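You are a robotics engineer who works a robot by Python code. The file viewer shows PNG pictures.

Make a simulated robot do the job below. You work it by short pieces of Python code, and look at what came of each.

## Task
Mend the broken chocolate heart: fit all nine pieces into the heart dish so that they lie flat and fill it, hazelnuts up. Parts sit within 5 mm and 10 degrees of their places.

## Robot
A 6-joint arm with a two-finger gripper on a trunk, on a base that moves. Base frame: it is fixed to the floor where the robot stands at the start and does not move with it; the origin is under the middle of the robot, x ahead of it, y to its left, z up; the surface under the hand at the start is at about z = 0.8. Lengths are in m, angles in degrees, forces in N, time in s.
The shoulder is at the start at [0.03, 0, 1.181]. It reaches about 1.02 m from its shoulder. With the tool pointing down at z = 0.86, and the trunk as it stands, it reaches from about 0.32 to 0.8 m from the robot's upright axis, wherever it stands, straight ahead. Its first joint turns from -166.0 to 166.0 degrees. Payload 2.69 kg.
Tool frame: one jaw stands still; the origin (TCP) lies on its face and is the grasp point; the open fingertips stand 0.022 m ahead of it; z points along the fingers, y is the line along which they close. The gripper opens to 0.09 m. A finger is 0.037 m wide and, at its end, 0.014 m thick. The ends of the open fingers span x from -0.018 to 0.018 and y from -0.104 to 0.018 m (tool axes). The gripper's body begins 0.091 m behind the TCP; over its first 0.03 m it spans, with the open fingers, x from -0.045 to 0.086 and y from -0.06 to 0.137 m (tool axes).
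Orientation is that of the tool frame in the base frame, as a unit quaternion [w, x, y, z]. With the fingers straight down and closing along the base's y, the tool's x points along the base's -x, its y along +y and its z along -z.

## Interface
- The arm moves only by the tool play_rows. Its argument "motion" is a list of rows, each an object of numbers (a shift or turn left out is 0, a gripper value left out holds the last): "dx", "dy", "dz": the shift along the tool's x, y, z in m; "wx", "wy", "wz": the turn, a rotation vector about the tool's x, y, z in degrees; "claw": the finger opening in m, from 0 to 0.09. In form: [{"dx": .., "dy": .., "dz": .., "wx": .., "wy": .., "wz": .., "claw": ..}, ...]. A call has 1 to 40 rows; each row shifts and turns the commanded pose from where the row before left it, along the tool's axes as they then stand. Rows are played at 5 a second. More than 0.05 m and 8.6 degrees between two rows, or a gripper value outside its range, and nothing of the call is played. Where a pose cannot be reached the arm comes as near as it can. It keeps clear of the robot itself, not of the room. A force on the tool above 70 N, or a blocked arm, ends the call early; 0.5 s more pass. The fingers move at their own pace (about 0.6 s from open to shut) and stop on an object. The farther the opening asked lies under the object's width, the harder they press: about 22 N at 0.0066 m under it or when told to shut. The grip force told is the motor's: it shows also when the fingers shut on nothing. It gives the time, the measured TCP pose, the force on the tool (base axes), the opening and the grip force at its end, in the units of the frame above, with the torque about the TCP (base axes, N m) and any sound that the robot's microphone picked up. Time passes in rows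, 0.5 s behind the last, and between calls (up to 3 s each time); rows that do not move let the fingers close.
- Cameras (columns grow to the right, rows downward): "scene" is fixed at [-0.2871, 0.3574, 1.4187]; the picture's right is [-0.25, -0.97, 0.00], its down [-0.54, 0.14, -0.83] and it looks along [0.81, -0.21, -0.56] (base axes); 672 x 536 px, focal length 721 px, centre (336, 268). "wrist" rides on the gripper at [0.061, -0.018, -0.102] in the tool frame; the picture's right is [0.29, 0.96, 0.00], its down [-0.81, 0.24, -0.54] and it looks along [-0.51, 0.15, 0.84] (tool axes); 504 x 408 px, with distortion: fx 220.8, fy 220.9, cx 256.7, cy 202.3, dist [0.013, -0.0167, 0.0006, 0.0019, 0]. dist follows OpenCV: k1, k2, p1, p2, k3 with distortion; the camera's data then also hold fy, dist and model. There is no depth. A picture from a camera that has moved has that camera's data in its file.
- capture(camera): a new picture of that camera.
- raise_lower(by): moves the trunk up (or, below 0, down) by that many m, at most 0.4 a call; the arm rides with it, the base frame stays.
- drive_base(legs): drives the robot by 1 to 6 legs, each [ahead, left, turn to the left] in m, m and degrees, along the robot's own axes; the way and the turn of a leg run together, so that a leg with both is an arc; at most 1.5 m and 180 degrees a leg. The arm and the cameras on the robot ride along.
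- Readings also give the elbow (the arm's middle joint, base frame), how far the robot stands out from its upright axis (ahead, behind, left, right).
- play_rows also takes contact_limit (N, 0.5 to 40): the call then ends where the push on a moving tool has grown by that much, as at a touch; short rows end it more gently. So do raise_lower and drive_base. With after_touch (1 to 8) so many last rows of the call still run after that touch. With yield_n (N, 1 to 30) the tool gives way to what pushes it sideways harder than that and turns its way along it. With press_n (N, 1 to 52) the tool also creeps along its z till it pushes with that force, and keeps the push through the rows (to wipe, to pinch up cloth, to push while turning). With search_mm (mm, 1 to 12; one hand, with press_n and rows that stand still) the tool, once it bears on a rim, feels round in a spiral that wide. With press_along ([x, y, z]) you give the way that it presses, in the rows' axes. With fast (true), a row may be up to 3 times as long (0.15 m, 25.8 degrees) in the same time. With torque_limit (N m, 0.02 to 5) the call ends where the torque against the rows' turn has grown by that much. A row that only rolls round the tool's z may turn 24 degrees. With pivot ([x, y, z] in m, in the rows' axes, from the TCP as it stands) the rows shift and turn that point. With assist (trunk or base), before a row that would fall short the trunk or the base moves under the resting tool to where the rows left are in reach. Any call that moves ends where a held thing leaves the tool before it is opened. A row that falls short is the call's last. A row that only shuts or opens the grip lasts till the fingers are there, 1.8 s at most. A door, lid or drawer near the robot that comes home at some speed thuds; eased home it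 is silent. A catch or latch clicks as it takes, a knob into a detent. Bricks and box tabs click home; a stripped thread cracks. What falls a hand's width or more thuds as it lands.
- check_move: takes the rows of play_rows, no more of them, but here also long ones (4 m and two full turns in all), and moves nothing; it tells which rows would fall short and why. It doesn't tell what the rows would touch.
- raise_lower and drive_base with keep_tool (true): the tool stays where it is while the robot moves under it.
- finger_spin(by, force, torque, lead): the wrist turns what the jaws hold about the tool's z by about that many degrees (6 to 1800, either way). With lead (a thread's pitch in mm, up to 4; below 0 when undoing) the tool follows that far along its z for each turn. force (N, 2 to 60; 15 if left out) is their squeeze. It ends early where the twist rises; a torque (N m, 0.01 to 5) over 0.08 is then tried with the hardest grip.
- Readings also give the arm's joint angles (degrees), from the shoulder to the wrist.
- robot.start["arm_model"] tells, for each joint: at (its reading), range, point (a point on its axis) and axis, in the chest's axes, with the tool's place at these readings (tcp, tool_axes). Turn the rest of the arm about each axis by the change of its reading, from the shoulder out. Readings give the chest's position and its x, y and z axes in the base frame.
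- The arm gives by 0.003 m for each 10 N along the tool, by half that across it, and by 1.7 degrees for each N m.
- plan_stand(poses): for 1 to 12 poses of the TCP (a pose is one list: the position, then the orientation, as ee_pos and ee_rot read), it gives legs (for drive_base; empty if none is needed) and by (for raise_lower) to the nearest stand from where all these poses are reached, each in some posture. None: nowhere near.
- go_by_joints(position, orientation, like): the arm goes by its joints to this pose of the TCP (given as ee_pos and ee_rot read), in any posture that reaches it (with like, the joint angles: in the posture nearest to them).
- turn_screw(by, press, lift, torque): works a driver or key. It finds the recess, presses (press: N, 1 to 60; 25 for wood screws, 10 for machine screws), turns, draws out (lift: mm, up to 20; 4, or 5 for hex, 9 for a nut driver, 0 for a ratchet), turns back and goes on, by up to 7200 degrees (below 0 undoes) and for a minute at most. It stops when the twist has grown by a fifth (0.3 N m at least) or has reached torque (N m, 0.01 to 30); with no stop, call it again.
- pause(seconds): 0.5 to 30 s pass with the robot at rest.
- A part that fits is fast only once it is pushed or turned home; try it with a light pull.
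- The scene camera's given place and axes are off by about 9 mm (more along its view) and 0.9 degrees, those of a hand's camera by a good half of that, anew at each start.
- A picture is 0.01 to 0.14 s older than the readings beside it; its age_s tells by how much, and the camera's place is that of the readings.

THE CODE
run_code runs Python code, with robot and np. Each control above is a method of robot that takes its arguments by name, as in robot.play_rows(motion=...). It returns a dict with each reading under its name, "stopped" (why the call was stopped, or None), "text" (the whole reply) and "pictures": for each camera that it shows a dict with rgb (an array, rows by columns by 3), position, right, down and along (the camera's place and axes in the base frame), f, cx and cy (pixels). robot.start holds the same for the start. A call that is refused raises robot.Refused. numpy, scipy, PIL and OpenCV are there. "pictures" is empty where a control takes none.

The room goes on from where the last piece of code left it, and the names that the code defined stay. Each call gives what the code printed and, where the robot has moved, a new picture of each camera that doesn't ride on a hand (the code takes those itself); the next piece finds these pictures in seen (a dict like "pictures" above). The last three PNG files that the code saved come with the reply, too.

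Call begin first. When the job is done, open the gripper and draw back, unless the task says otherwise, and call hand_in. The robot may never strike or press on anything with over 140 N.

Request:
begin()

```text
The code runs in /workdir/runs/start0.
time: 0.0
ee_pos: [0.4479, 0.0566, 1.1276]
ee_rot: [0.0, 0.0, 1.0, -0.001]
ft_force: [-0.5, 0.2, -0.4]
wrist_torque: [0.03, 0.0, -0.01]
width: 0.0897
grasp_force: 0.1
joint angles: [-7.7, 9.3, 0.0, 120.3, 0.0, 50.3, 7.7]
elbow: [0.1322, 0.0165, 1.5735]
trunk travel left (down, up): [-0.25, 0.29]
robot x, y, heading: [-0.0015, 0.0004, 0.6]
stands out: [0.5, 0.27, 0.27, 0.27]
chest position: [0.0022, 0.001, 1.1816]
chest axes: [[1.0, 0.0, -0.0022], [0.0, 1.0, -0.0002], [0.0022, 0.0002, 1.0]]
at 0 s; pictures: scene
```

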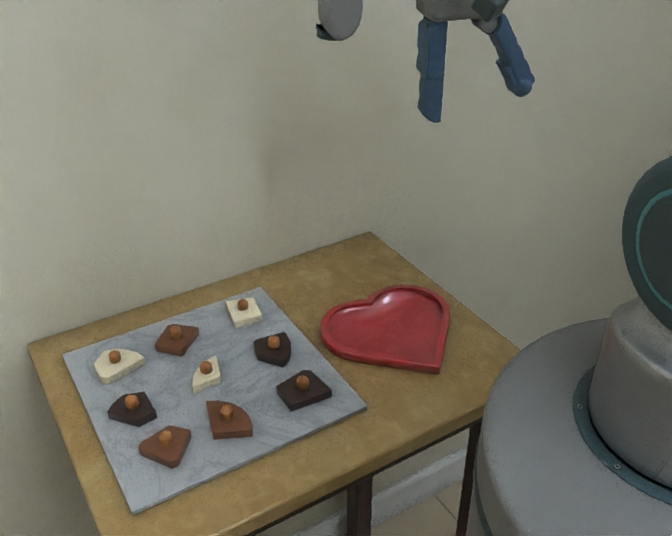

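```python
from PIL import Image
import cv2, json
print({k:(v if k!='pictures' else list(v.keys())) for k,v in robot.start.items()})
r=robot.capture(camera='wrist')
print(r.keys())
p=r['pictures']['wrist']
print({k:v for k,v in p.items() if k!='rgb'})
Image.fromarray(p['rgb']).resize((1008,816),Image.LANCZOS).save('w.png')
s=robot.start['pictures']['scene']
print({k:v for k,v in s.items() if k!='rgb'})
Image.fromarray(s['rgb']).crop((20,220,540,536)).resize((1560,948),Image.LANCZOS).save('s.png')
```

```text
{'stopped': None, 'text': 'time: 0.0\nee_pos: [0.4479, 0.0566, 1.1276]\nee_rot: [0.0, 0.0, 1.0, -0.001]\nft_force: [-0.5, 0.2, -0.4]\nwrist_torque: [0.03, 0.0, -0.01]\nwidth: 0.0897\ngrasp_force: 0.1\njoint angles: [-7.7, 9.3, 0.0, 120.3, 0.0, 50.3, 7.7]\nelbow: [0.1322, 0.0165, 1.5735]\ntrunk travel left (down, up): [-0.25, 0.29]\nrobot x, y, heading: [-0.0015, 0.0004, 0.6]\nstands out: [0.5, 0.27, 0.27, 0.27]\nchest position: [0.0022, 0.001, 1.1816]\nchest axes: [[1.0, 0.0, -0.0022], [0.0, 1.0, -0.0002], [0.0022, 0.0002, 1.0]]', 'time': 0.0, 'ee_pos': [0.4479, 0.0566, 1.1276], 'ee_rot': [0.0, 0.0, 1.0, -0.001], 'ft_force': [-0.5, 0.2, -0.4], 'wrist_torque': [0.03, 0.0, -0.01], 'width': 0.0897, 'grasp_force': 0.1, 'joint angles': [-7.7, 9.3, 0.0, 120.3, 0.0, 50.3, 7.7], 'elbow': [0.1322, 0.0165, 1.5735], 'trunk travel left (down, up)': [-0.25, 0.29], 'robot x, y, heading': [-0.0015, 0.0004, 0.6], 'stands out': [0.5, 0.27, 0.27, 0.27], 'chest position': [0.0022, 0.001, 1.1816], 'chest axes': [[1.0, 0.0, -0.0022], [0.0, 1.0, -0.0002], [0.0022, 0.0002, 1.0]], 'pictures': ['scene', 'wrist'], 'arm_model': {'at': [-7.66, 9.33, 0.0, 120.35, -0.02, 50.26, 7.67], 'range': [[-164.0, 164.0], [-84.0, 118.0], [0.0, 0.0], [2.0, 147.0], [-164.0, 164.0], [-115.0, 115.0], [-172.0, 172.0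]], 'point': [[0.0278, -0.0002, -0.1724], [0.0274, -0.0003, 0.0007], [0.0467, 0.0023, 0.1208], [0.1304, 0.0136, 0.3948], [0.2469, 0.0293, 0.349], [0.4415, 0.0555, 0.1869], [0.4417, 0.0555, 0.1169]], 'axis': [[0.0022, 0.0002, -1.0], [-0.1333, 0.9911, -0.0001], [0.0, 0.0, 0.0], [-0.1333, 0.9911, -0.0001], [0.7642, 0.1028, -0.6367], [-0.1335, 0.991, -0.0003], [0.0034, 0.0002, -1.0]], 'slides': [False, False, False, False, False, False, False], 'tcp': [0.4423, 0.0555, -0.0511], 'tool_axes': [[-1.0, 0.0, -0.0034], [0.0, 1.0, 0.0002], [0.0034, 0.0002, -1.0]]}}
dict_keys(['stopped', 'text', 'taken', 'pictures'])
{'position': array([0.3855, 0.037 , 1.2298]), 'right': array([-2.889e-01,  9.574e-01,  4.000e-04]), 'down': array([0.8088, 0.2439, 0.5352]), 'along': array([ 0.5123,  0.1549, -0.8447]), 'f': 220.8, 'cx': 256.7, 'cy': 202.3, 'fy': 220.9, 'dist': array([ 0.013 , -0.0167,  0.0006,  0.0019,  0.    ]), 'model': 'radial', 'age_s': 0.121}
{'position': array([-0.2871,  0.3574,  1.4187]), 'right': array([-0.2509, -0.968 ,  0.    ]), 'down': array([-0.5374,  0.1393, -0.8318]), 'along': array([ 0.8052, -0.2087, -0.5551]), 'f': 721.0, 'cx': 336.0, 'cy': 268.0, 'age_s': 0.12}
at 0 s; pictures: w.png, s.png
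```

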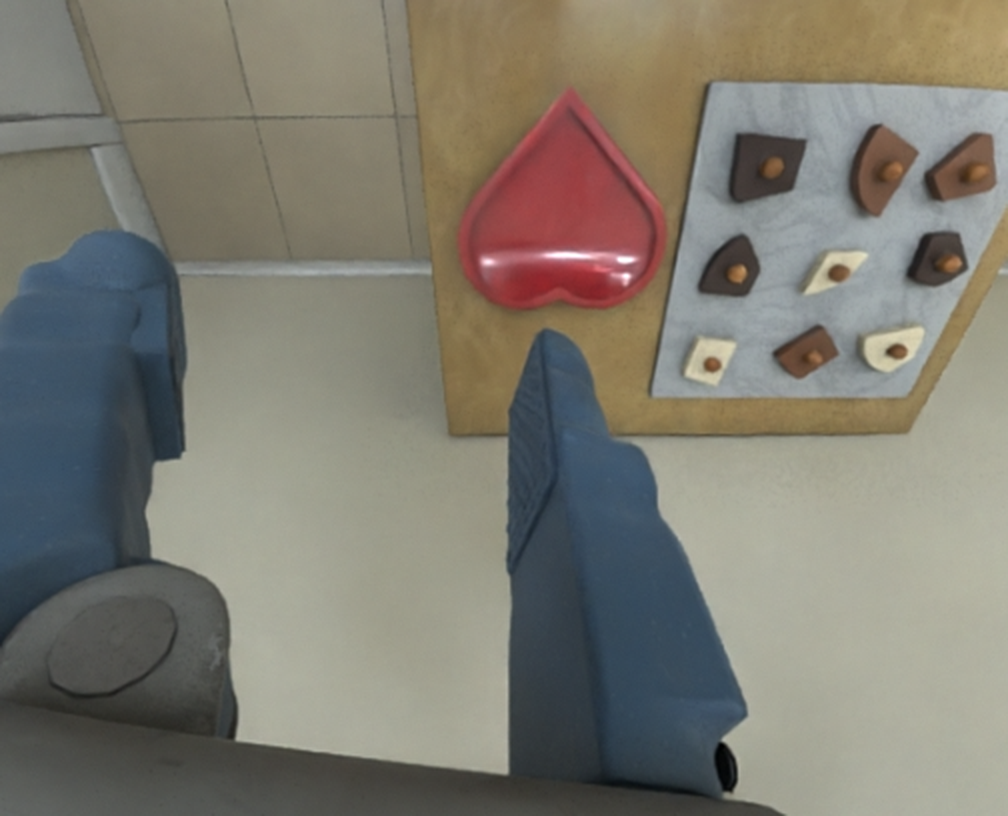

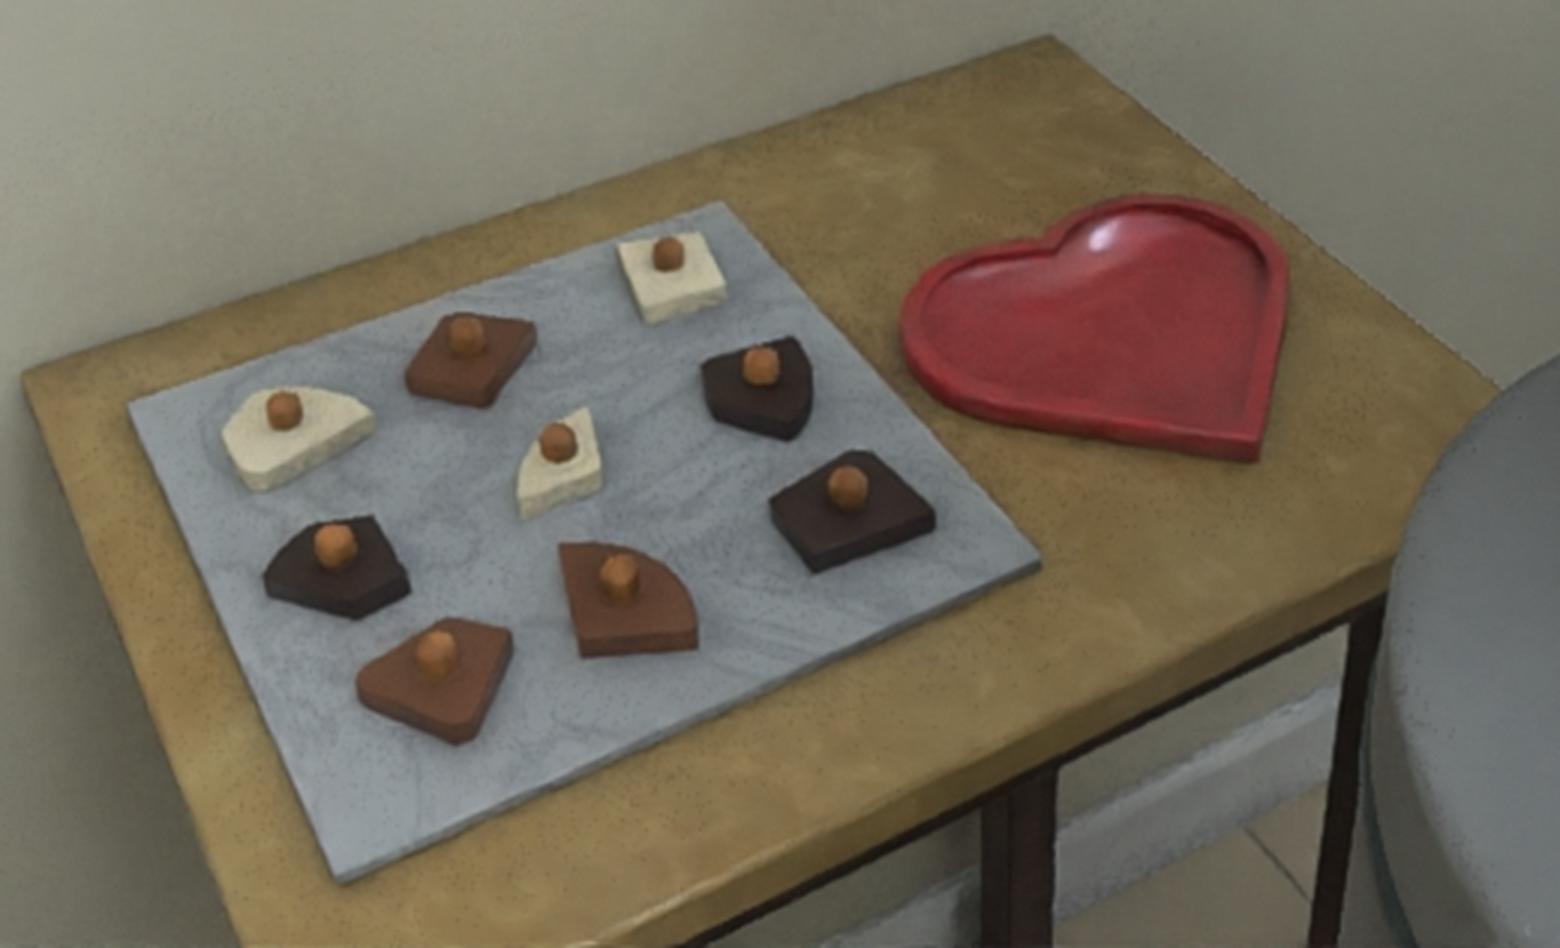

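```python
from scipy.spatial.transform import Rotation as Rot
import pickle
def q2R(q): return Rot.from_quat([q[1],q[2],q[3],q[0]]).as_matrix()
def R2q(R):
    q=Rot.from_matrix(R).as_quat(); return [q[3],q[0],q[1],q[2]]
def camR(p):
    R=np.stack([p['right'],p['down'],p['along']],1)
    u,s,vt=np.linalg.svd(R); return u@vt
def K_(p): return np.array([[p['f'],0,p['cx']],[0,p.get('fy',p['f']),p['cy']],[0,0,1.]])
def proj(p,P):
    P=np.asarray(P,float).reshape(-1,3)
    c=(P-p['position'])@camR(p)
    x=c[:,0]/c[:,2]; y=c[:,1]/c[:,2]
    d=p.get('dist',np.zeros(5)); r2=x*x+y*y
    k=1+d[0]*r2+d[1]*r2**2+d[4]*r2**3
    xd=x*k+2*d[2]*x*y+d[3]*(r2+2*x*x); yd=y*k+d[2]*(r2+2*y*y)+2*d[3]*x*y
    uv=np.stack([p['f']*xd+p['cx'],p.get('fy',p['f'])*yd+p['cy']],1)
    uv[(c[:,2]<=0)|(r2>3.2)]=-1e4
    return uv
def rays(p,uv):
    uv=np.asarray(uv,float).reshape(-1,1,2)
    n=cv2.undistortPoints(uv,K_(p),np.array(p.get('dist',np.zeros(5)),float)).reshape(-1,2)
    d=np.c_[n,np.ones(len(n))]@camR(p).T
    return d/np.linalg.norm(d,axis=1,keepdims=True)
def back(p,uv,z):
    d=rays(p,uv); t=(z-p['position'][2])/d[:,2]
    return p['position']+d*t[:,None]
def tri(ps,uvs):
    A=np.zeros((3,3)); b=np.zeros(3)
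    for p,uv in zip(ps,uvs):
        d=rays(p,uv)[0]; M=np.eye(3)-np.outer(d,d); A+=M; b+=M@p['position']
    return np.linalg.solve(A,b)
def ortho(p,z,x0,x1,y0,y1,res=0.0005):
    # top view: up=+x, left=+y
    xs=np.arange(x1,x0,-res); ys=np.arange(y1,y0,-res)
    X,Y=np.meshgrid(xs,ys,indexing='ij')
    uv=proj(p,np.c_[X.ravel(),Y.ravel(),np.full(X.size,z)]).astype(np.float32).reshape(X.shape+(2,))
    return cv2.remap(p['rgb'],uv[...,0],uv[...,1],cv2.INTER_CUBIC)
w0=p; s0=s
nw=np.array([(772,168),(891,171),(976,174),(737,272),(839,273),(950,263),(712,364),(814,358),(898,351)])/2
ns=np.array([(848,487),(619,575),(437,652),(761,366),(558,441),(336,546),(668,253),(466,335),(284,410)])/3+[20,220]
for a,b in zip(nw,ns): print(tri([w0,s0],[a,b]).round(4))
print(tri([w0,s0],[np.array([571,88])/2,np.array([1260,440])/3+[20,220]]))
print(tri([w0,s0],[np.array([710,82])/2,np.array([1040,560])/3+[20,220]]))
print(tri([w0,s0],[np.array([652,396])/2,np.array([722,202])/3+[20,220]]))
print(tri([w0,s0],[np.array([449,435])/2,np.array([1052,36])/3+[20,220]]))
Image.fromarray(np.vstack([ortho(w0,0.81,0.25,0.7,-0.1,0.6,0.0008),ortho(s0,0.81,0.25,0.7,-0.1,0.6,0.0008)])).save('o.png')
```

```text
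[0.3509 0.2394 0.8249]
[0.3246 0.3336 0.8251]
[0.3038 0.4034 0.8241]
[0.4327 0.2584 0.826 ]
[0.4071 0.3474 0.8254]
[0.3694 0.4377 0.8246]
[0.5211 0.2846 0.8279]
[0.4859 0.3788 0.8267]
[0.4556 0.4558 0.8254]
[0.34679483 0.06563198 0.8125604 ]
[0.3117493  0.17012375 0.80324922]
[0.57970971 0.25144525 0.81147614]
[0.7002096  0.04826218 0.80540902]
at 0 s; pictures: o.png
```

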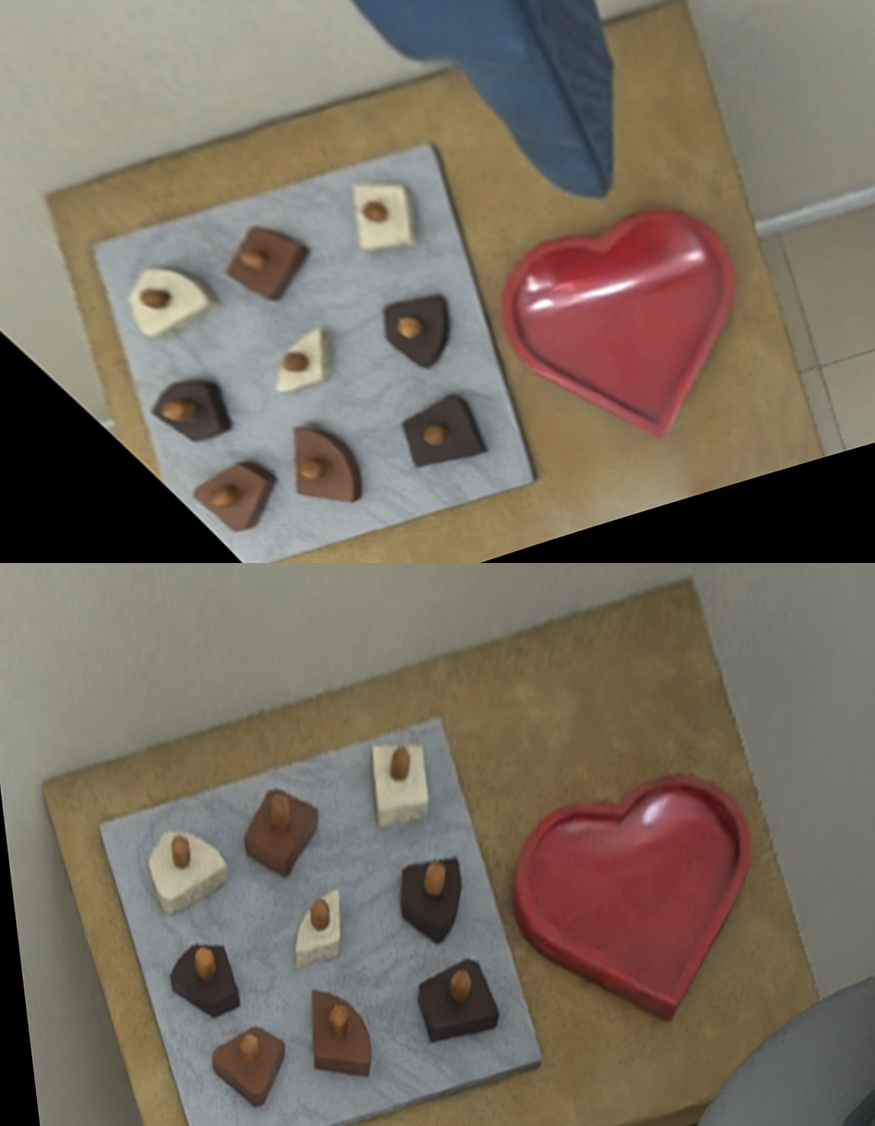

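```python
print(back(w0,np.array([(190,262),(300,262),(425,262)])/2,0.0))
print(back(w0,np.array([(449,435),(910,433)])/2,0.8))
R0=np.diag([-1.,1,-1])
def Rz(a): return Rot.from_euler('z',a,degrees=True).as_matrix()
def Ryaw(a): return Rz(a)@R0
state={'r':robot.start}
def upd(r):
    if 'ee_pos' in r: state['r']=r
    return r
def cur():
    r=state['r']; return np.array(r['ee_pos']),q2R(r['ee_rot'])
def yaw_of(R): 
    M=R@R0.T; return np.degrees(np.arctan2(M[1,0]-M[0,1],M[0,0]+M[1,1]))
def mkrows(p0,Ra,p1,Rb,step=0.03,astep=8,claw=None,rv=None):
    if rv is None: rv=Rot.from_matrix(Rb@Ra.T).as_rotvec()
    n=int(max(1,np.ceil(np.linalg.norm(p1-p0)/step),np.ceil(np.degrees(np.linalg.norm(rv))/astep)))
    rows=[]; R=Ra.copy()
    for i in range(n):
        d=R.T@(p1-p0)/n; w=np.degrees(R.T@rv/n)
        row=dict(dx=d[0],dy=d[1],dz=d[2],wx=w[0],wy=w[1],wz=w[2])
        if claw is not None: row['claw']=claw
        rows.append({k:float(v) for k,v in row.items()})
        R=Rot.from_rotvec(rv/n).as_matrix()@R
    return rows
def brief(r):
    print('t',r['time'],'pos',r['ee_pos'],'yaw %.1f'%yaw_of(q2R(r['ee_rot'])),'F',r['ft_force'],'w',r['width'],'g',r['grasp_force'],'J',r['joint angles'],'stop',r['stopped'])
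def move(p1,Rb=None,step=0.03,astep=8,claw=None,rv=None,verbose=True,**kw):
    p0,Ra=cur(); p1=np.array(p1,float)
    if Rb is None: Rb=Ra
    rows=mkrows(p0,Ra,p1,Rb,step,astep,claw,rv)
    for i in range(0,len(rows),40):
        r=upd(robot.play_rows(motion=rows[i:i+40],**kw))
        if r['stopped']: break
    if verbose: brief(r)
    return r
views=[]
def snap(name=None,keep=True):
    r=robot.capture(camera='wrist'); p=dict(r['pictures']['wrist']); p['ee']=cur(); p['width']=state['r']['width']
    if keep: views.append(p)
    if name: Image.fromarray(p['rgb']).resize((1008,816),Image.LANCZOS).save(name)
    return p
r=move([0.48,0.10,0.93],Ryaw(0))
print(r['text']); print(r['pictures'].keys())
v=snap('w.png')
```

```text
[[ 0.94441345 -0.72090607  0.        ]
 [ 0.85786633 -0.43059202  0.        ]
 [ 0.75915541 -0.10273929  0.        ]]
[[0.71003927 0.05402933 0.8       ]
 [0.54753813 0.58121096 0.8       ]]
t 2.5 pos [0.4773, 0.0973, 0.9308] yaw 0.0 F [0.6, 0.2, -0.4] w 0.0897 g 0.2 J [-12.3, 34.4, 0.0, 120.7, -0.1, 24.8, 12.4] stop None
time: 2.5
ee_pos: [0.4773, 0.0973, 0.9308]
ee_rot: [0.0, 0.0, 1.0, -0.001]
ft_force: [0.6, 0.2, -0.4]
wrist_torque: [0.0, -0.02, -0.01]
width: 0.0897
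grasp_force: 0.2
joint angles: [-12.3, 34.4, 0.0, 120.7, -0.1, 24.8, 12.4]
elbow: [0.2874, 0.0582, 1.4935]
joints allow a turn about the tool's z of: [160.0, -180.0]
trunk travel left (down, up): [-0.25, 0.29]
robot x, y, heading: [-0.0015, 0.0004, 0.6]
stands out: [0.534, 0.27, 0.27, 0.27]
chest position: [0.0033, 0.0005, 1.1812]
chest axes: [[1.0, 0.0, -0.0029], [0.0, 1.0, -0.0006], [0.0029, 0.0006, 1.0]]
dict_keys([])
at 2 s; pictures: scene, w.png
```

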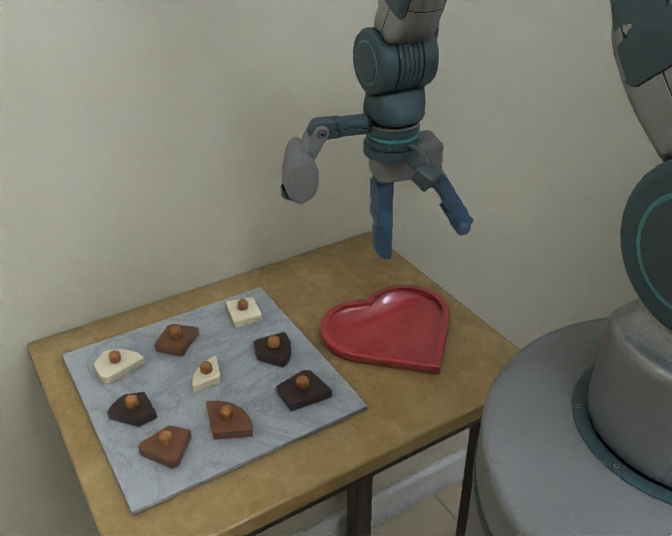

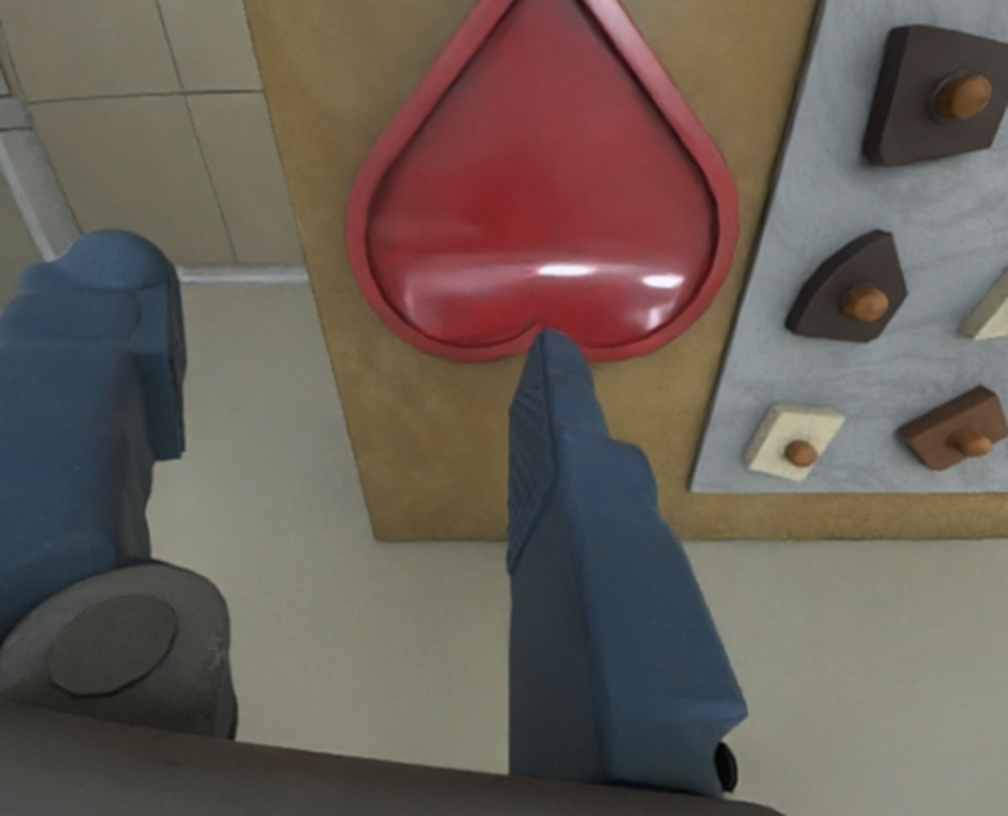

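```python
r=upd(robot.pause(seconds=0.5)); brief(r)
r=upd(robot.play_rows(motion=[{}])); brief(r)
r=move([0.46,0.10,0.90],Ryaw(0))
r=upd(robot.pause(seconds=0.5)); brief(r)
r=move([0.46,0.10,0.90],Ryaw(0))
r=upd(robot.pause(seconds=0.5)); brief(r)
r=move([0.46,0.10,0.90],Ryaw(0))
v=snap('w.png'); print(v['position'],v['ee'])
```

```text
t 3.0 pos [0.4773, 0.0972, 0.9307] yaw 0.0 F [0.8, 0.1, -0.4] w 0.0897 g 0.1 J [-12.3, 34.4, 0.0, 120.7, -0.1, 24.9, 12.4] stop None
t 3.3 pos [0.4773, 0.0972, 0.9307] yaw 0.0 F [-0.5, 0.7, 0.6] w 0.0897 g 0.1 J [-12.3, 34.4, 0.0, 120.7, -0.1, 24.9, 12.4] stop None
t 4.3 pos [0.4607, 0.1, 0.8997] yaw 0.0 F [-0.4, -0.4, -0.2] w 0.0897 g 0.2 J [-12.8, 37.3, 0.0, 123.4, 1.0, 19.2, 11.8] stop None
t 4.8 pos [0.4614, 0.099, 0.8994] yaw 0.0 F [-0.1, -0.2, -0.1] w 0.0897 g 0.0 J [-12.7, 37.2, 0.0, 123.3, 1.1, 19.2, 11.6] stop None
t 5.3 pos [0.4607, 0.1008, 0.9003] yaw 0.0 F [-0.4, -0.1, 0.4] w 0.0897 g 0.1 J [-13.4, 37.2, 0.0, 123.5, -1.1, 19.0, 14.5] stop None
t 5.8 pos [0.461, 0.1004, 0.9004] yaw 0.0 F [-0.7, 1.1, -0.7] w 0.0897 g 0.0 J [-13.4, 37.2, 0.0, 123.5, -1.0, 19.0, 14.4] stop None
t 6.2 pos [0.4605, 0.1006, 0.8991] yaw 0.0 F [-1.0, -0.4, 0.2] w 0.0897 g 0.1 J [-13.1, 37.2, 0.0, 123.5, 1.0, 19.2, 12.1] stop None
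[0.3975 0.0821 1.0017] (array([0.4605, 0.1006, 0.8991]), array([[-9.999920e-01,  7.999936e-06, -3.999968e-03],
       [-7.999936e-06,  9.999920e-01,  3.999968e-03],
       [ 3.999968e-03,  3.999968e-03, -9.999840e-01]]))
at 6 s; pictures: scene, w.png
```

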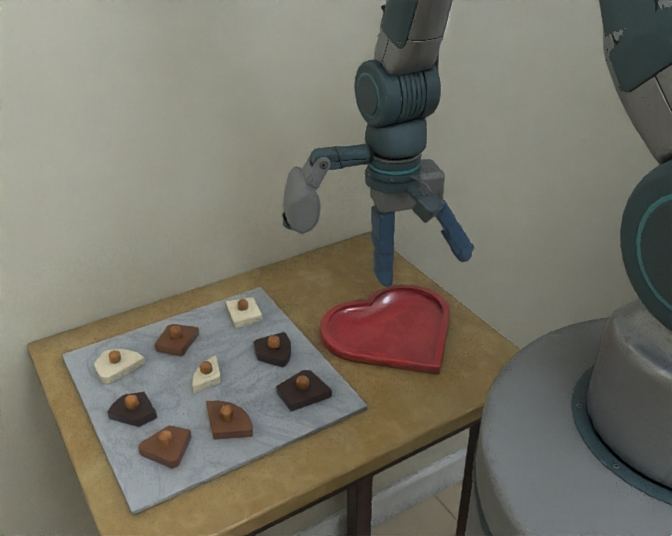

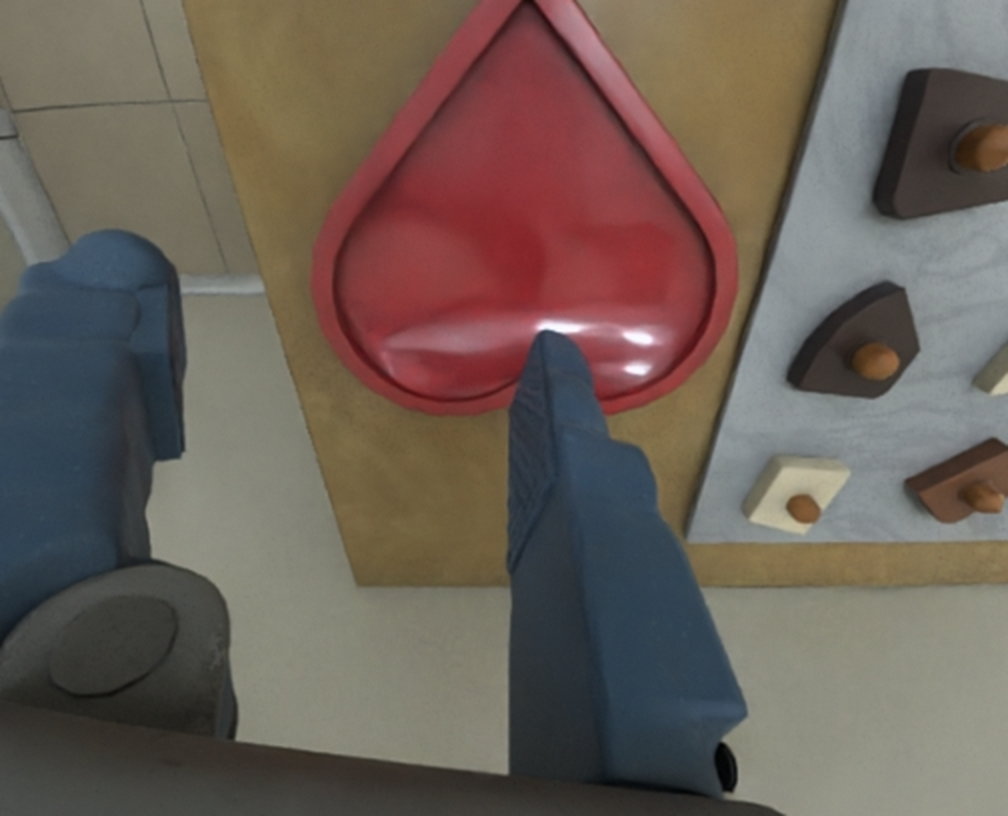

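```python
E=back(s0,[(255,521),(400,452),(480,412)],0.80); print(E, E[:,:2]@[0.958,0.287])
sc=seen['scene']
Image.fromarray(sc['rgb']).crop((336,236,672,536)).resize((1008,900),Image.LANCZOS).save('s.png')
print(robot.check_move(motion=mkrows(*cur(),np.array([0.38,0.08,0.84]),Ryaw(0),step=0.05))['text'])
```

```text
[[0.18390961 0.32009566 0.8       ]
 [0.23354595 0.14852183 0.8       ]
 [0.26854883 0.03639129 0.8       ]] [0.26805286 0.26636279 0.26771408]
every row is in reach
at 6 s; pictures: scene, s.png
```

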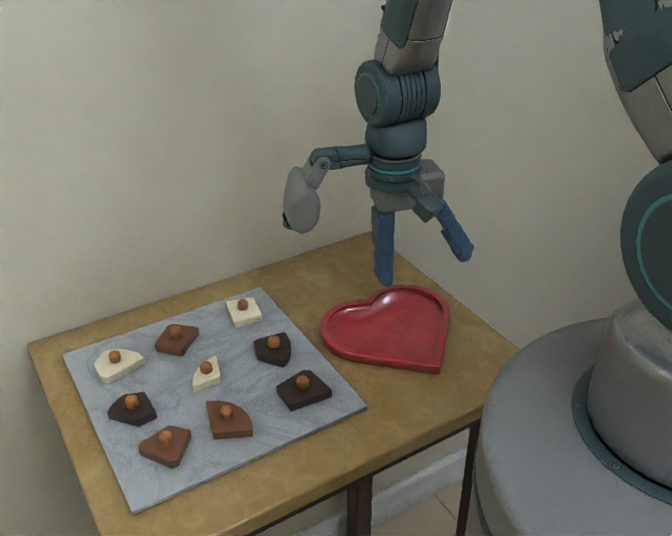

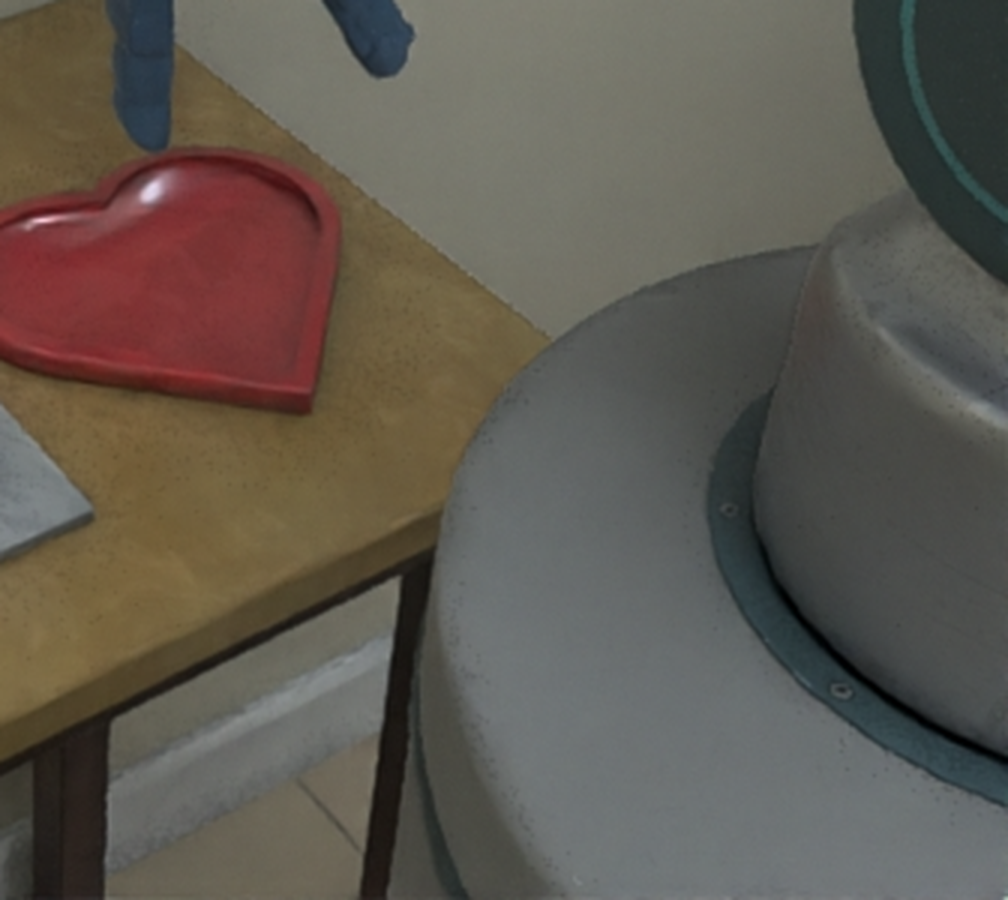

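```python
for z in (0.95,1.0):
    E=back(s0,[(488,395),(520,350),(560,327),(600,319),(485,470)],z); print(z,np.linalg.norm(E[:,:2],axis=1))
E=back(s0,[(488,395),(520,350),(560,327),(600,319),(485,470)],0.98)
if np.linalg.norm(E[:,:2],axis=1).max()<0.23:
    r=move([0.46,0.10,1.12],Ryaw(0))
    r=upd(robot.raise_lower(by=-0.18)); print(r['text'])
```

```text
0.95 [0.18105396 0.20737473 0.22742808 0.23749305 0.15494405]
1.0 [0.16401776 0.16824239 0.17346093 0.17457379 0.16436038]
t 8.9 pos [0.4578, 0.1023, 1.1227] yaw 0.0 F [0.2, -0.3, -0.1] w 0.0897 g 0.0 J [-13.6, 12.0, 0.0, 117.7, -0.2, 50.2, 13.8] stop None
time: 11.6
ee_pos: [0.4551, 0.1034, 0.9431]
ee_rot: [0.0, 0.0, 1.0, -0.001]
ft_force: [0.7, 0.7, -0.1]
wrist_torque: [0.0, 0.01, -0.01]
width: 0.0897
grasp_force: 0.1
joint angles: [-13.6, 12.1, 0.0, 117.8, -0.2, 50.0, 13.8]
elbow: [0.154, 0.0292, 1.3906]
trunk travel left (down, up): [-0.07, 0.47]
robot x, y, heading: [-0.0015, 0.0004, 0.6]
stands out: [0.513, 0.27, 0.27, 0.27]
chest position: [0.0026, -0.0004, 1.0028]
chest axes: [[1.0, 0.0, -0.0023], [0.0, 1.0, -0.0005], [0.0023, 0.0005, 1.0]]
at 12 s; pictures: scene
```

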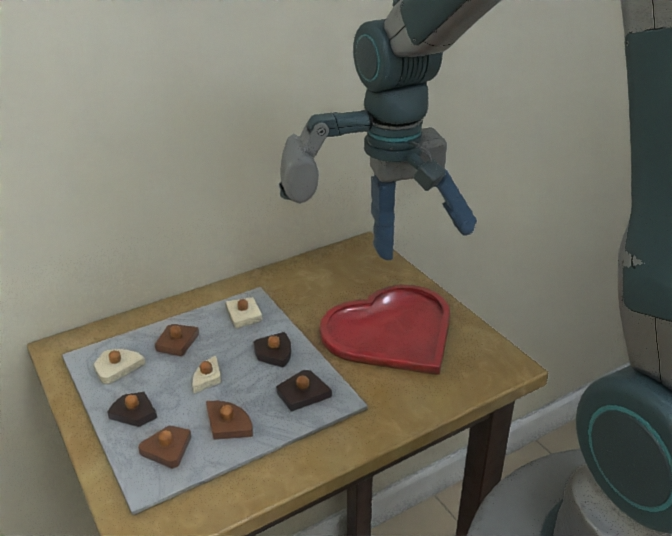

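```python
nuts0=np.array([tri([w0,s0],[a,b]) for a,b in zip(nw,ns)])
WN=np.array([0.958,0.287,0])
def wall_gap(p,R,w=0.09):
    pts=np.array([[-0.045,-0.06,-0.1],[0.1,-0.06,-0.1],[-0.04,0.155,-0.1],[0.04,0.155,-0.1],[0,-w-0.02,0]])
    return 0.70-((np.array(p)+pts@R.T)@WN).max()
def settle(t=0.6):
    return upd(robot.pause(seconds=t))
views=[]
ims=[]
for i in [0,1,2,5,4,3,6,7,8]:
    pt=[nuts0[i,0]+0.025,nuts0[i,1]+0.005,0.885]
    g=wall_gap(pt,Ryaw(0)); print(i,'gap',round(g,3))
    if g<0.015: pt[0]-=0.02
    r=move(pt,Ryaw(0),step=0.02); settle()
    v=snap(); v['tag']=i; ims.append(v['rgb'])
Image.fromarray(np.vstack([np.hstack(ims[i*3:i*3+3]) for i in range(3)])).save('m.png')
```

```text
0 gap 0.187
t 14.0 pos [0.3787, 0.2448, 0.8847] yaw 0.0 F [-0.4, 0.2, -0.2] w 0.0897 g 0.0 J [-35.3, 16.0, 0.0, 123.4, -0.3, 40.6, 35.5] stop None
1 gap 0.185
t 16.8 pos [0.35, 0.3385, 0.8861] yaw 0.0 F [0.1, -0.3, -0.4] w 0.0897 g 0.0 J [-46.7, 20.0, 0.0, 116.8, -0.2, 43.0, 46.9] stop None
2 gap 0.185
t 18.7 pos [0.3285, 0.4066, 0.882] yaw 0.0 F [-0.6, 0.0, 0.6] w 0.0897 g 0.1 J [-53.7, 24.8, 0.0, 109.2, 0.1, 45.9, 53.7] stop None
5 gap 0.112
t 20.5 pos [0.3954, 0.4433, 0.8854] yaw 0.0 F [0.3, -0.5, 0.0] w 0.0897 g 0.1 J [-50.5, 32.6, 0.0, 95.2, 0.3, 52.2, 50.4] stop None
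4 gap 0.102
t 22.4 pos [0.4301, 0.3506, 0.8848] yaw 0.0 F [0.2, -0.7, 0.0] w 0.0897 g 0.0 J [-41.2, 27.7, 0.0, 103.8, 0.4, 48.3, 41.0] stop None
3 gap 0.103
t 24.6 pos [0.4573, 0.2632, 0.8863] yaw 0.1 F [-0.5, 0.0, 0.2] w 0.0897 g 0.0 J [-31.6, 24.1, 0.0, 109.8, 0.3, 46.0, 31.4] stop None
6 gap 0.011
t 26.5 pos [0.5288, 0.2873, 0.8849] yaw 0.0 F [0.0, -0.9, 0.2] w 0.0897 g 0.0 J [-30.1, 32.5, 0.0, 95.3, -0.2, 52.1, 30.3] stop None
7 gap 0.018
t 28.5 pos [0.5092, 0.3863, 0.8838] yaw -0.1 F [-0.2, 0.0, -0.4] w 0.0897 g 0.0 J [-39.0, 37.5, 0.0, 86.4, -0.4, 55.9, 39.2] stop None
8 gap 0.025
t 30.5 pos [0.4821, 0.4585, 0.8834] yaw 0.0 F [-0.3, -0.7, -0.7] w 0.0897 g 0.1 J [-45.7, 41.4, 0.0, 79.2, -0.3, 59.3, 45.9] stop None
at 31 s; pictures: scene, m.png
```

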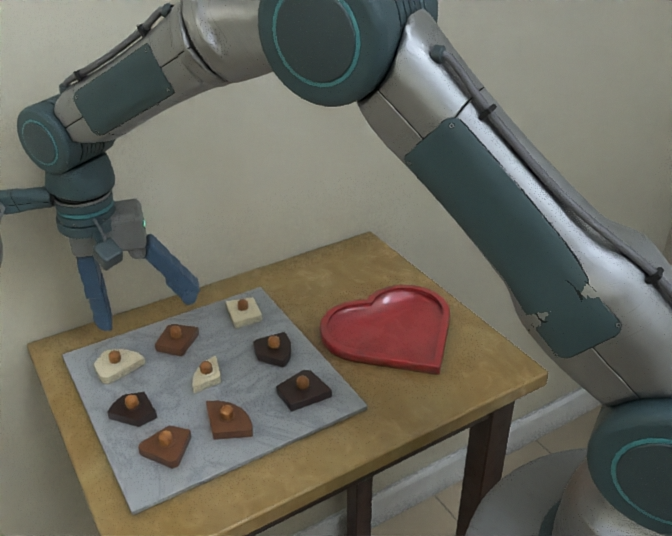

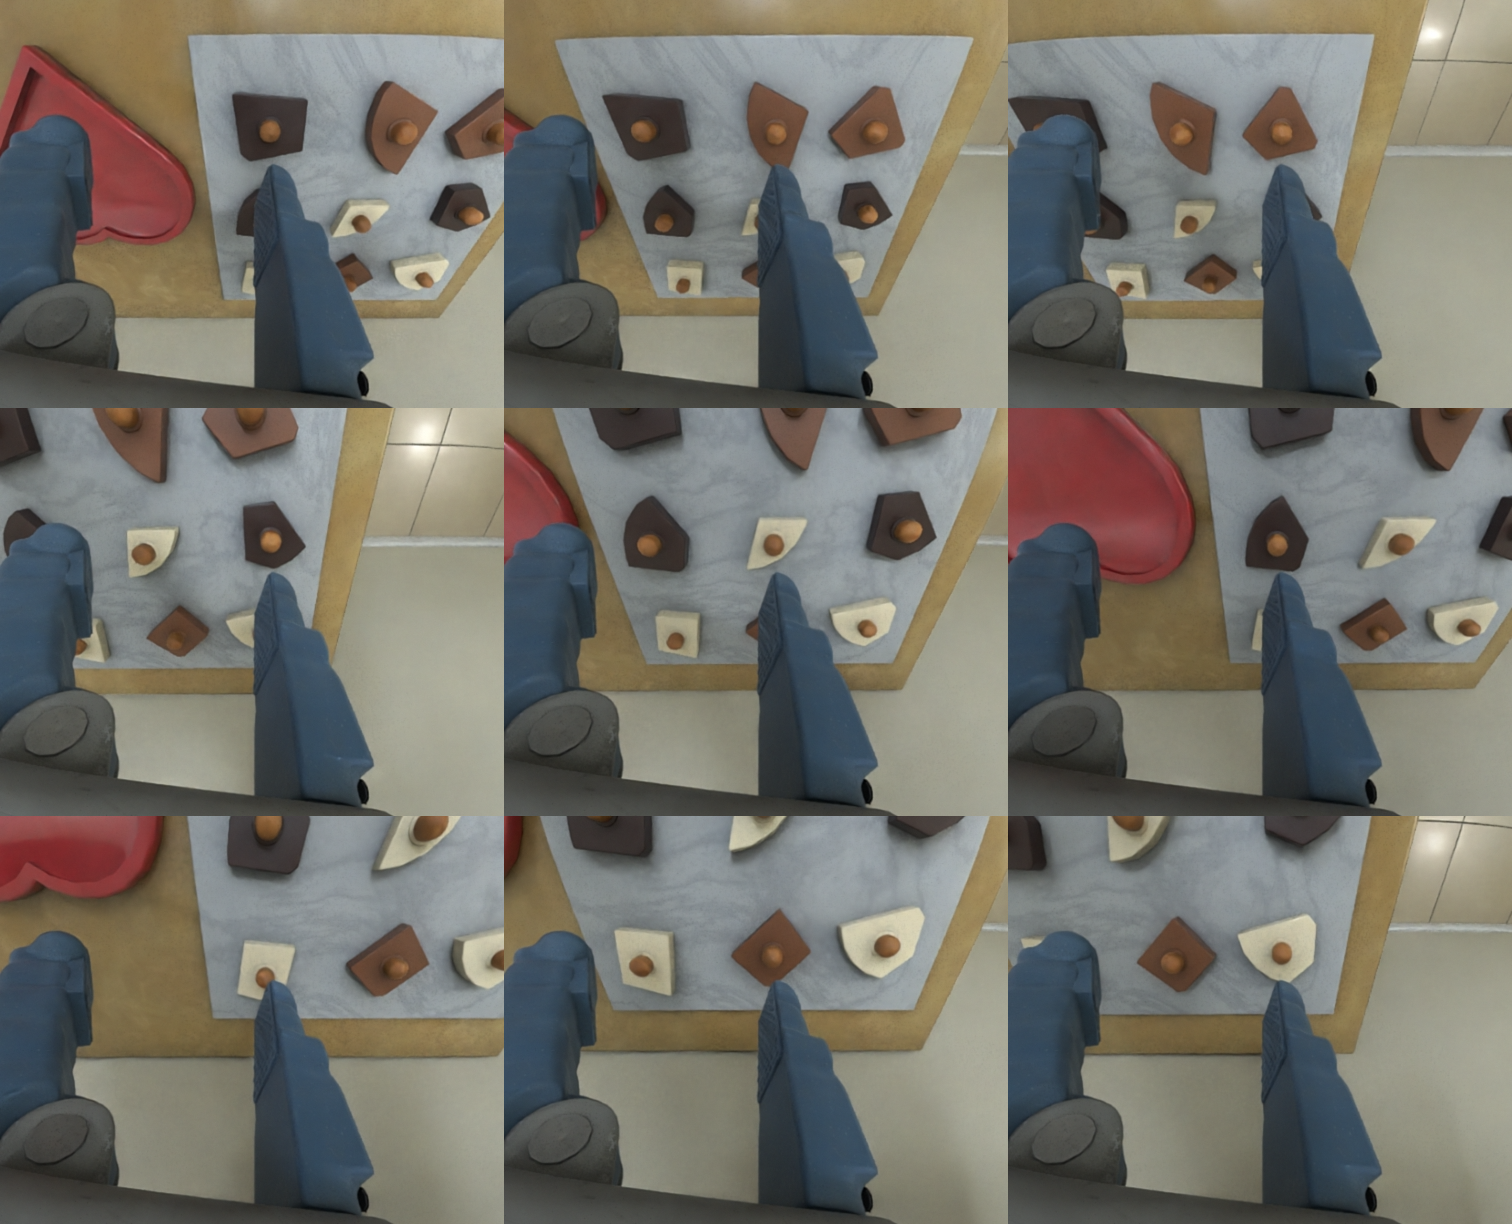

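```python
def goyaw(pt,yaw,**kw):
    p0,Ra=cur(); y0=state.get('yaw',0)
    ym=yaw_of(Ra); y0=ym+360*round((y0-ym)/360)
    # full rotation = about vertical by the (unwrapped) difference + small tilt correction
    d=yaw-y0
    if abs(d)>150:
        mid=(p0+np.array(pt))/2
        move(mid,Ryaw(y0+d/2),**{**kw,'verbose':False})
    r=move(pt,Ryaw(yaw),**kw); state['yaw']=yaw
    return r
ims=[]
r=move([0.42,0.42,0.90],Ryaw(0),step=0.02)
plan=[([0.44,0.45,0.885],75),([0.48,0.36,0.885],70),([0.48,0.29,0.885],85),([0.39,0.30,0.885],90),([0.34,0.40,0.885],100),
      ([0.36,0.39,0.89],170),([0.41,0.34,0.885],180),([0.36,0.26,0.885],180),([0.44,0.27,0.90],170)]
for pt,yw in plan:
    g=wall_gap(pt,Ryaw(yw)); print('gap',round(g,3))
    if g<0.015: continue
    r=goyaw(pt,yw,step=0.02); settle()
    v=snap(); v['tag']=None; ims.append(v['rgb'])
while len(ims)<9: ims.append(ims[-1]*0)
Image.fromarray(np.vstack([np.hstack(ims[i*3:i*3+3]) for i in range(3)])).save('m.png')
```

```text
t 32.2 pos [0.4183, 0.4212, 0.899] yaw 0.0 F [0.3, -0.9, 0.7] w 0.0897 g 0.0 J [-47.3, 31.4, 0.0, 94.9, 0.3, 53.6, 47.2] stop None
gap 0.056
t 34.6 pos [0.4414, 0.4517, 0.886] yaw 75.1 F [1.0, -0.7, -0.1] w 0.0897 g 0.0 J [-47.7, 37.0, 0.0, 87.0, 0.1, 56.2, -27.5] stop None
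gap 0.049
t 36.6 pos [0.4779, 0.3591, 0.884] yaw 70.4 F [-0.2, -0.3, -0.5] w 0.0897 g 0.1 J [-38.8, 32.3, 0.0, 95.9, -0.1, 51.1, -31.4] stop None
gap 0.055
t 38.4 pos [0.4796, 0.2895, 0.8867] yaw 84.6 F [-0.6, -0.8, 1.1] w 0.0897 g 0.1 J [-32.8, 27.7, 0.0, 103.6, 0.2, 48.7, -52.1] stop None
gap 0.135
t 40.5 pos [0.3909, 0.2975, 0.8844] yaw 89.8 F [-0.4, -0.9, -0.6] w 0.0897 g 0.1 J [-39.7, 20.5, 0.0, 116.1, -0.2, 43.0, -49.9] stop None
gap 0.15
t 42.8 pos [0.3398, 0.4, 0.8855] yaw 99.8 F [0.5, -0.2, 0.3] w 0.0897 g 0.0 J [-52.3, 24.5, 0.0, 109.4, 0.1, 45.8, -47.6] stop None
gap 0.127
t 45.6 pos [0.3606, 0.3905, 0.8895] yaw 170.0 F [-0.7, 0.2, -0.2] w 0.0897 g 0.1 J [-49.9, 25.0, 0.0, 107.5, 0.0, 47.6, -120.1] stop None
gap 0.097
t 47.3 pos [0.4112, 0.3418, 0.8844] yaw -179.7 F [0.0, 0.0, 1.1] w 0.0897 g 0.2 J [-42.0, 25.2, 0.0, 108.3, 0.0, 46.3, -138.3] stop None
gap 0.167
t 49.3 pos [0.358, 0.2593, 0.8858] yaw -179.9 F [-0.4, -0.9, -0.4] w 0.0897 g 0.2 J [-38.2, 15.1, 0.0, 124.7, 0.7, 39.9, -142.5] stop None
gap 0.085
t 51.4 pos [0.4401, 0.2691, 0.8986] yaw 169.3 F [-0.4, -1.3, -0.1] w 0.0897 g 0.1 J [-33.5, 21.9, 0.0, 111.1, -0.2, 47.1, -135.9] stop None
at 52 s; pictures: scene, m.png
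```

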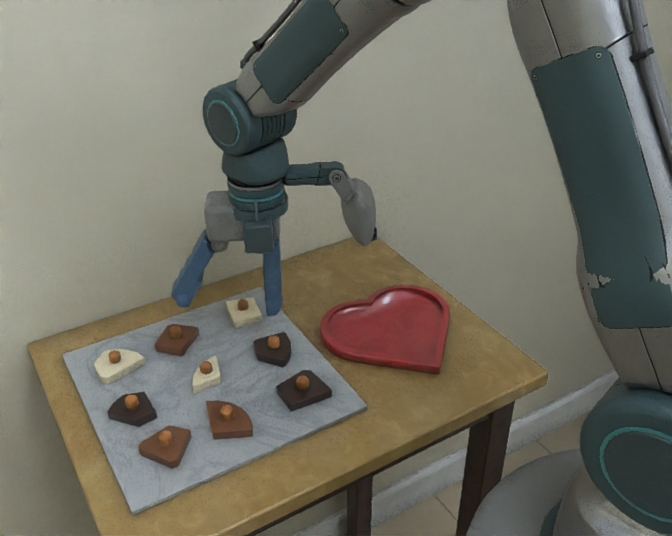

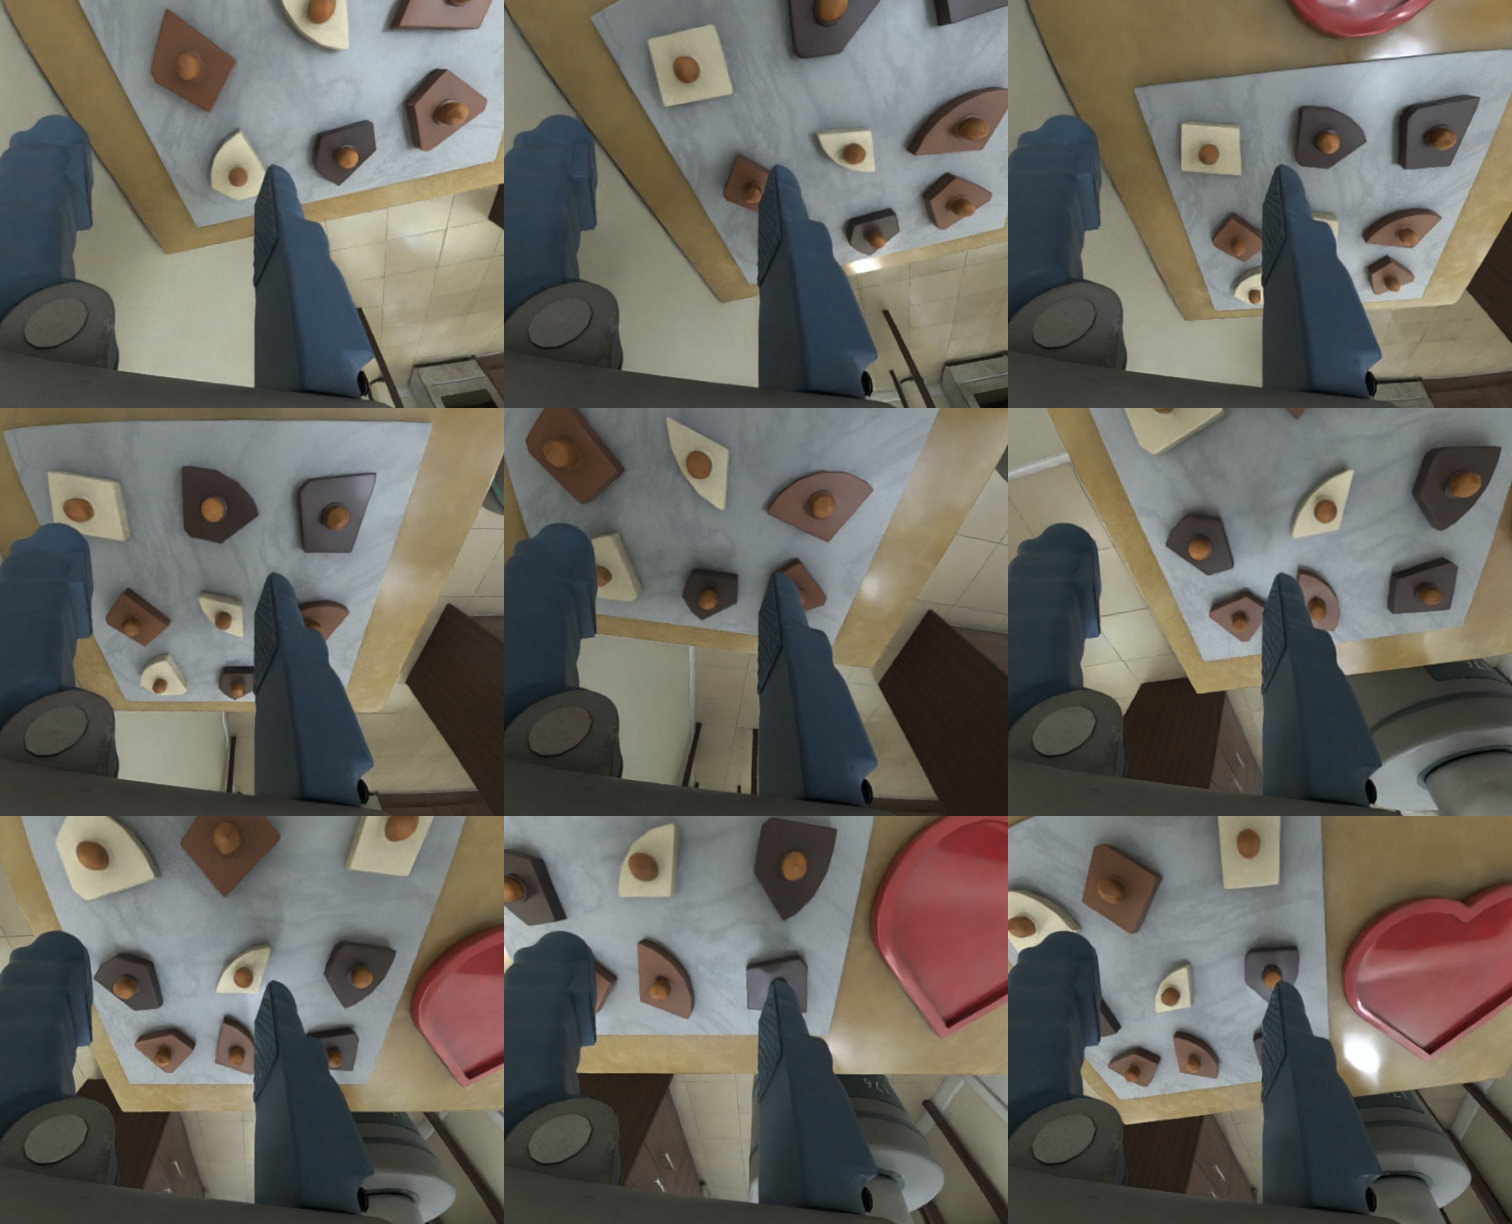

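```python
ims=[]
plan=[([0.43,0.16,0.89],165),([0.42,0.085,0.89],165),([0.45,0.13,0.89],90),([0.45,0.19,0.89],80),([0.47,0.13,0.89],20),
      ([0.52,0.11,0.89],0),([0.44,0.09,0.89],0),([0.45,0.06,0.89],-70),([0.42,0.20,0.89],-75)]
for pt,yw in plan:
    g=wall_gap(pt,Ryaw(yw)); print('gap',round(g,3))
    if g<0.015: continue
    r=goyaw(pt,yw,step=0.02); settle()
    v=snap(); v['tag']='dish'; ims.append(v['rgb'])
while len(ims)<9: ims.append(ims[-1]*0)
Image.fromarray(np.vstack([np.hstack(ims[i*3:i*3+3]) for i in range(3)])).save('m.png')
pickle.dump(views,open('views.pkl','wb'))
```

```text
gap 0.126
t 53.7 pos [0.4321, 0.1598, 0.89] yaw 165.7 F [-0.4, 0.1, -0.3] w 0.0897 g 0.0 J [-21.6, 15.9, 0.0, 122.3, 0.2, 41.3, -144.1] stop None
gap 0.157
t 55.6 pos [0.4179, 0.0839, 0.8919] yaw 164.6 F [-0.9, -0.6, -0.4] w 0.0897 g 0.1 J [-12.3, 12.0, 0.0, 127.8, -0.2, 40.0, -152.2] stop None
gap 0.126
t 58.6 pos [0.4522, 0.1299, 0.8887] yaw 89.8 F [-0.7, 0.1, 0.5] w 0.0897 g 0.0 J [-17.1, 17.4, 0.0, 120.3, 0.1, 42.5, -72.8] stop None
gap 0.116
t 60.5 pos [0.4499, 0.1908, 0.8904] yaw 80.1 F [-0.3, -0.4, -0.7] w 0.0897 g 0.1 J [-24.6, 19.3, 0.0, 116.9, -0.3, 43.7, -55.3] stop None
gap 0.164
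t 63.3 pos [0.4686, 0.1295, 0.8919] yaw 19.9 F [-0.4, 0.3, 0.0] w 0.0897 g 0.1 J [-16.5, 18.6, 0.0, 117.9, -0.2, 43.0, -3.2] stop None
gap 0.087
t 65.0 pos [0.5183, 0.1108, 0.8901] yaw 0.1 F [0.1, 1.3, -0.4] w 0.0897 g 0.1 J [-12.7, 23.8, 0.0, 109.7, 0.0, 46.4, 12.7] stop None
gap 0.17
t 66.9 pos [0.4413, 0.0926, 0.8885] yaw 0.0 F [0.6, -0.1, 0.2] w 0.0897 g 0.0 J [-12.6, 14.9, 0.0, 124.0, 0.0, 40.9, 12.5] stop None
gap 0.095
t 70.3 pos [0.4504, 0.0587, 0.8905] yaw -70.0 F [0.1, -0.5, -0.3] w 0.0897 g 0.0 J [-7.7, 15.0, 0.0, 123.5, 0.3, 41.2, 77.5] stop None
gap 0.084
t 73.6 pos [0.4212, 0.2006, 0.8859] yaw -74.9 F [-0.1, 0.3, 0.6] w 0.0897 g 0.1 J [-27.2, 17.3, 0.0, 120.7, -0.3, 42.2, 102.4] stop None
at 74 s; pictures: scene, m.png
```

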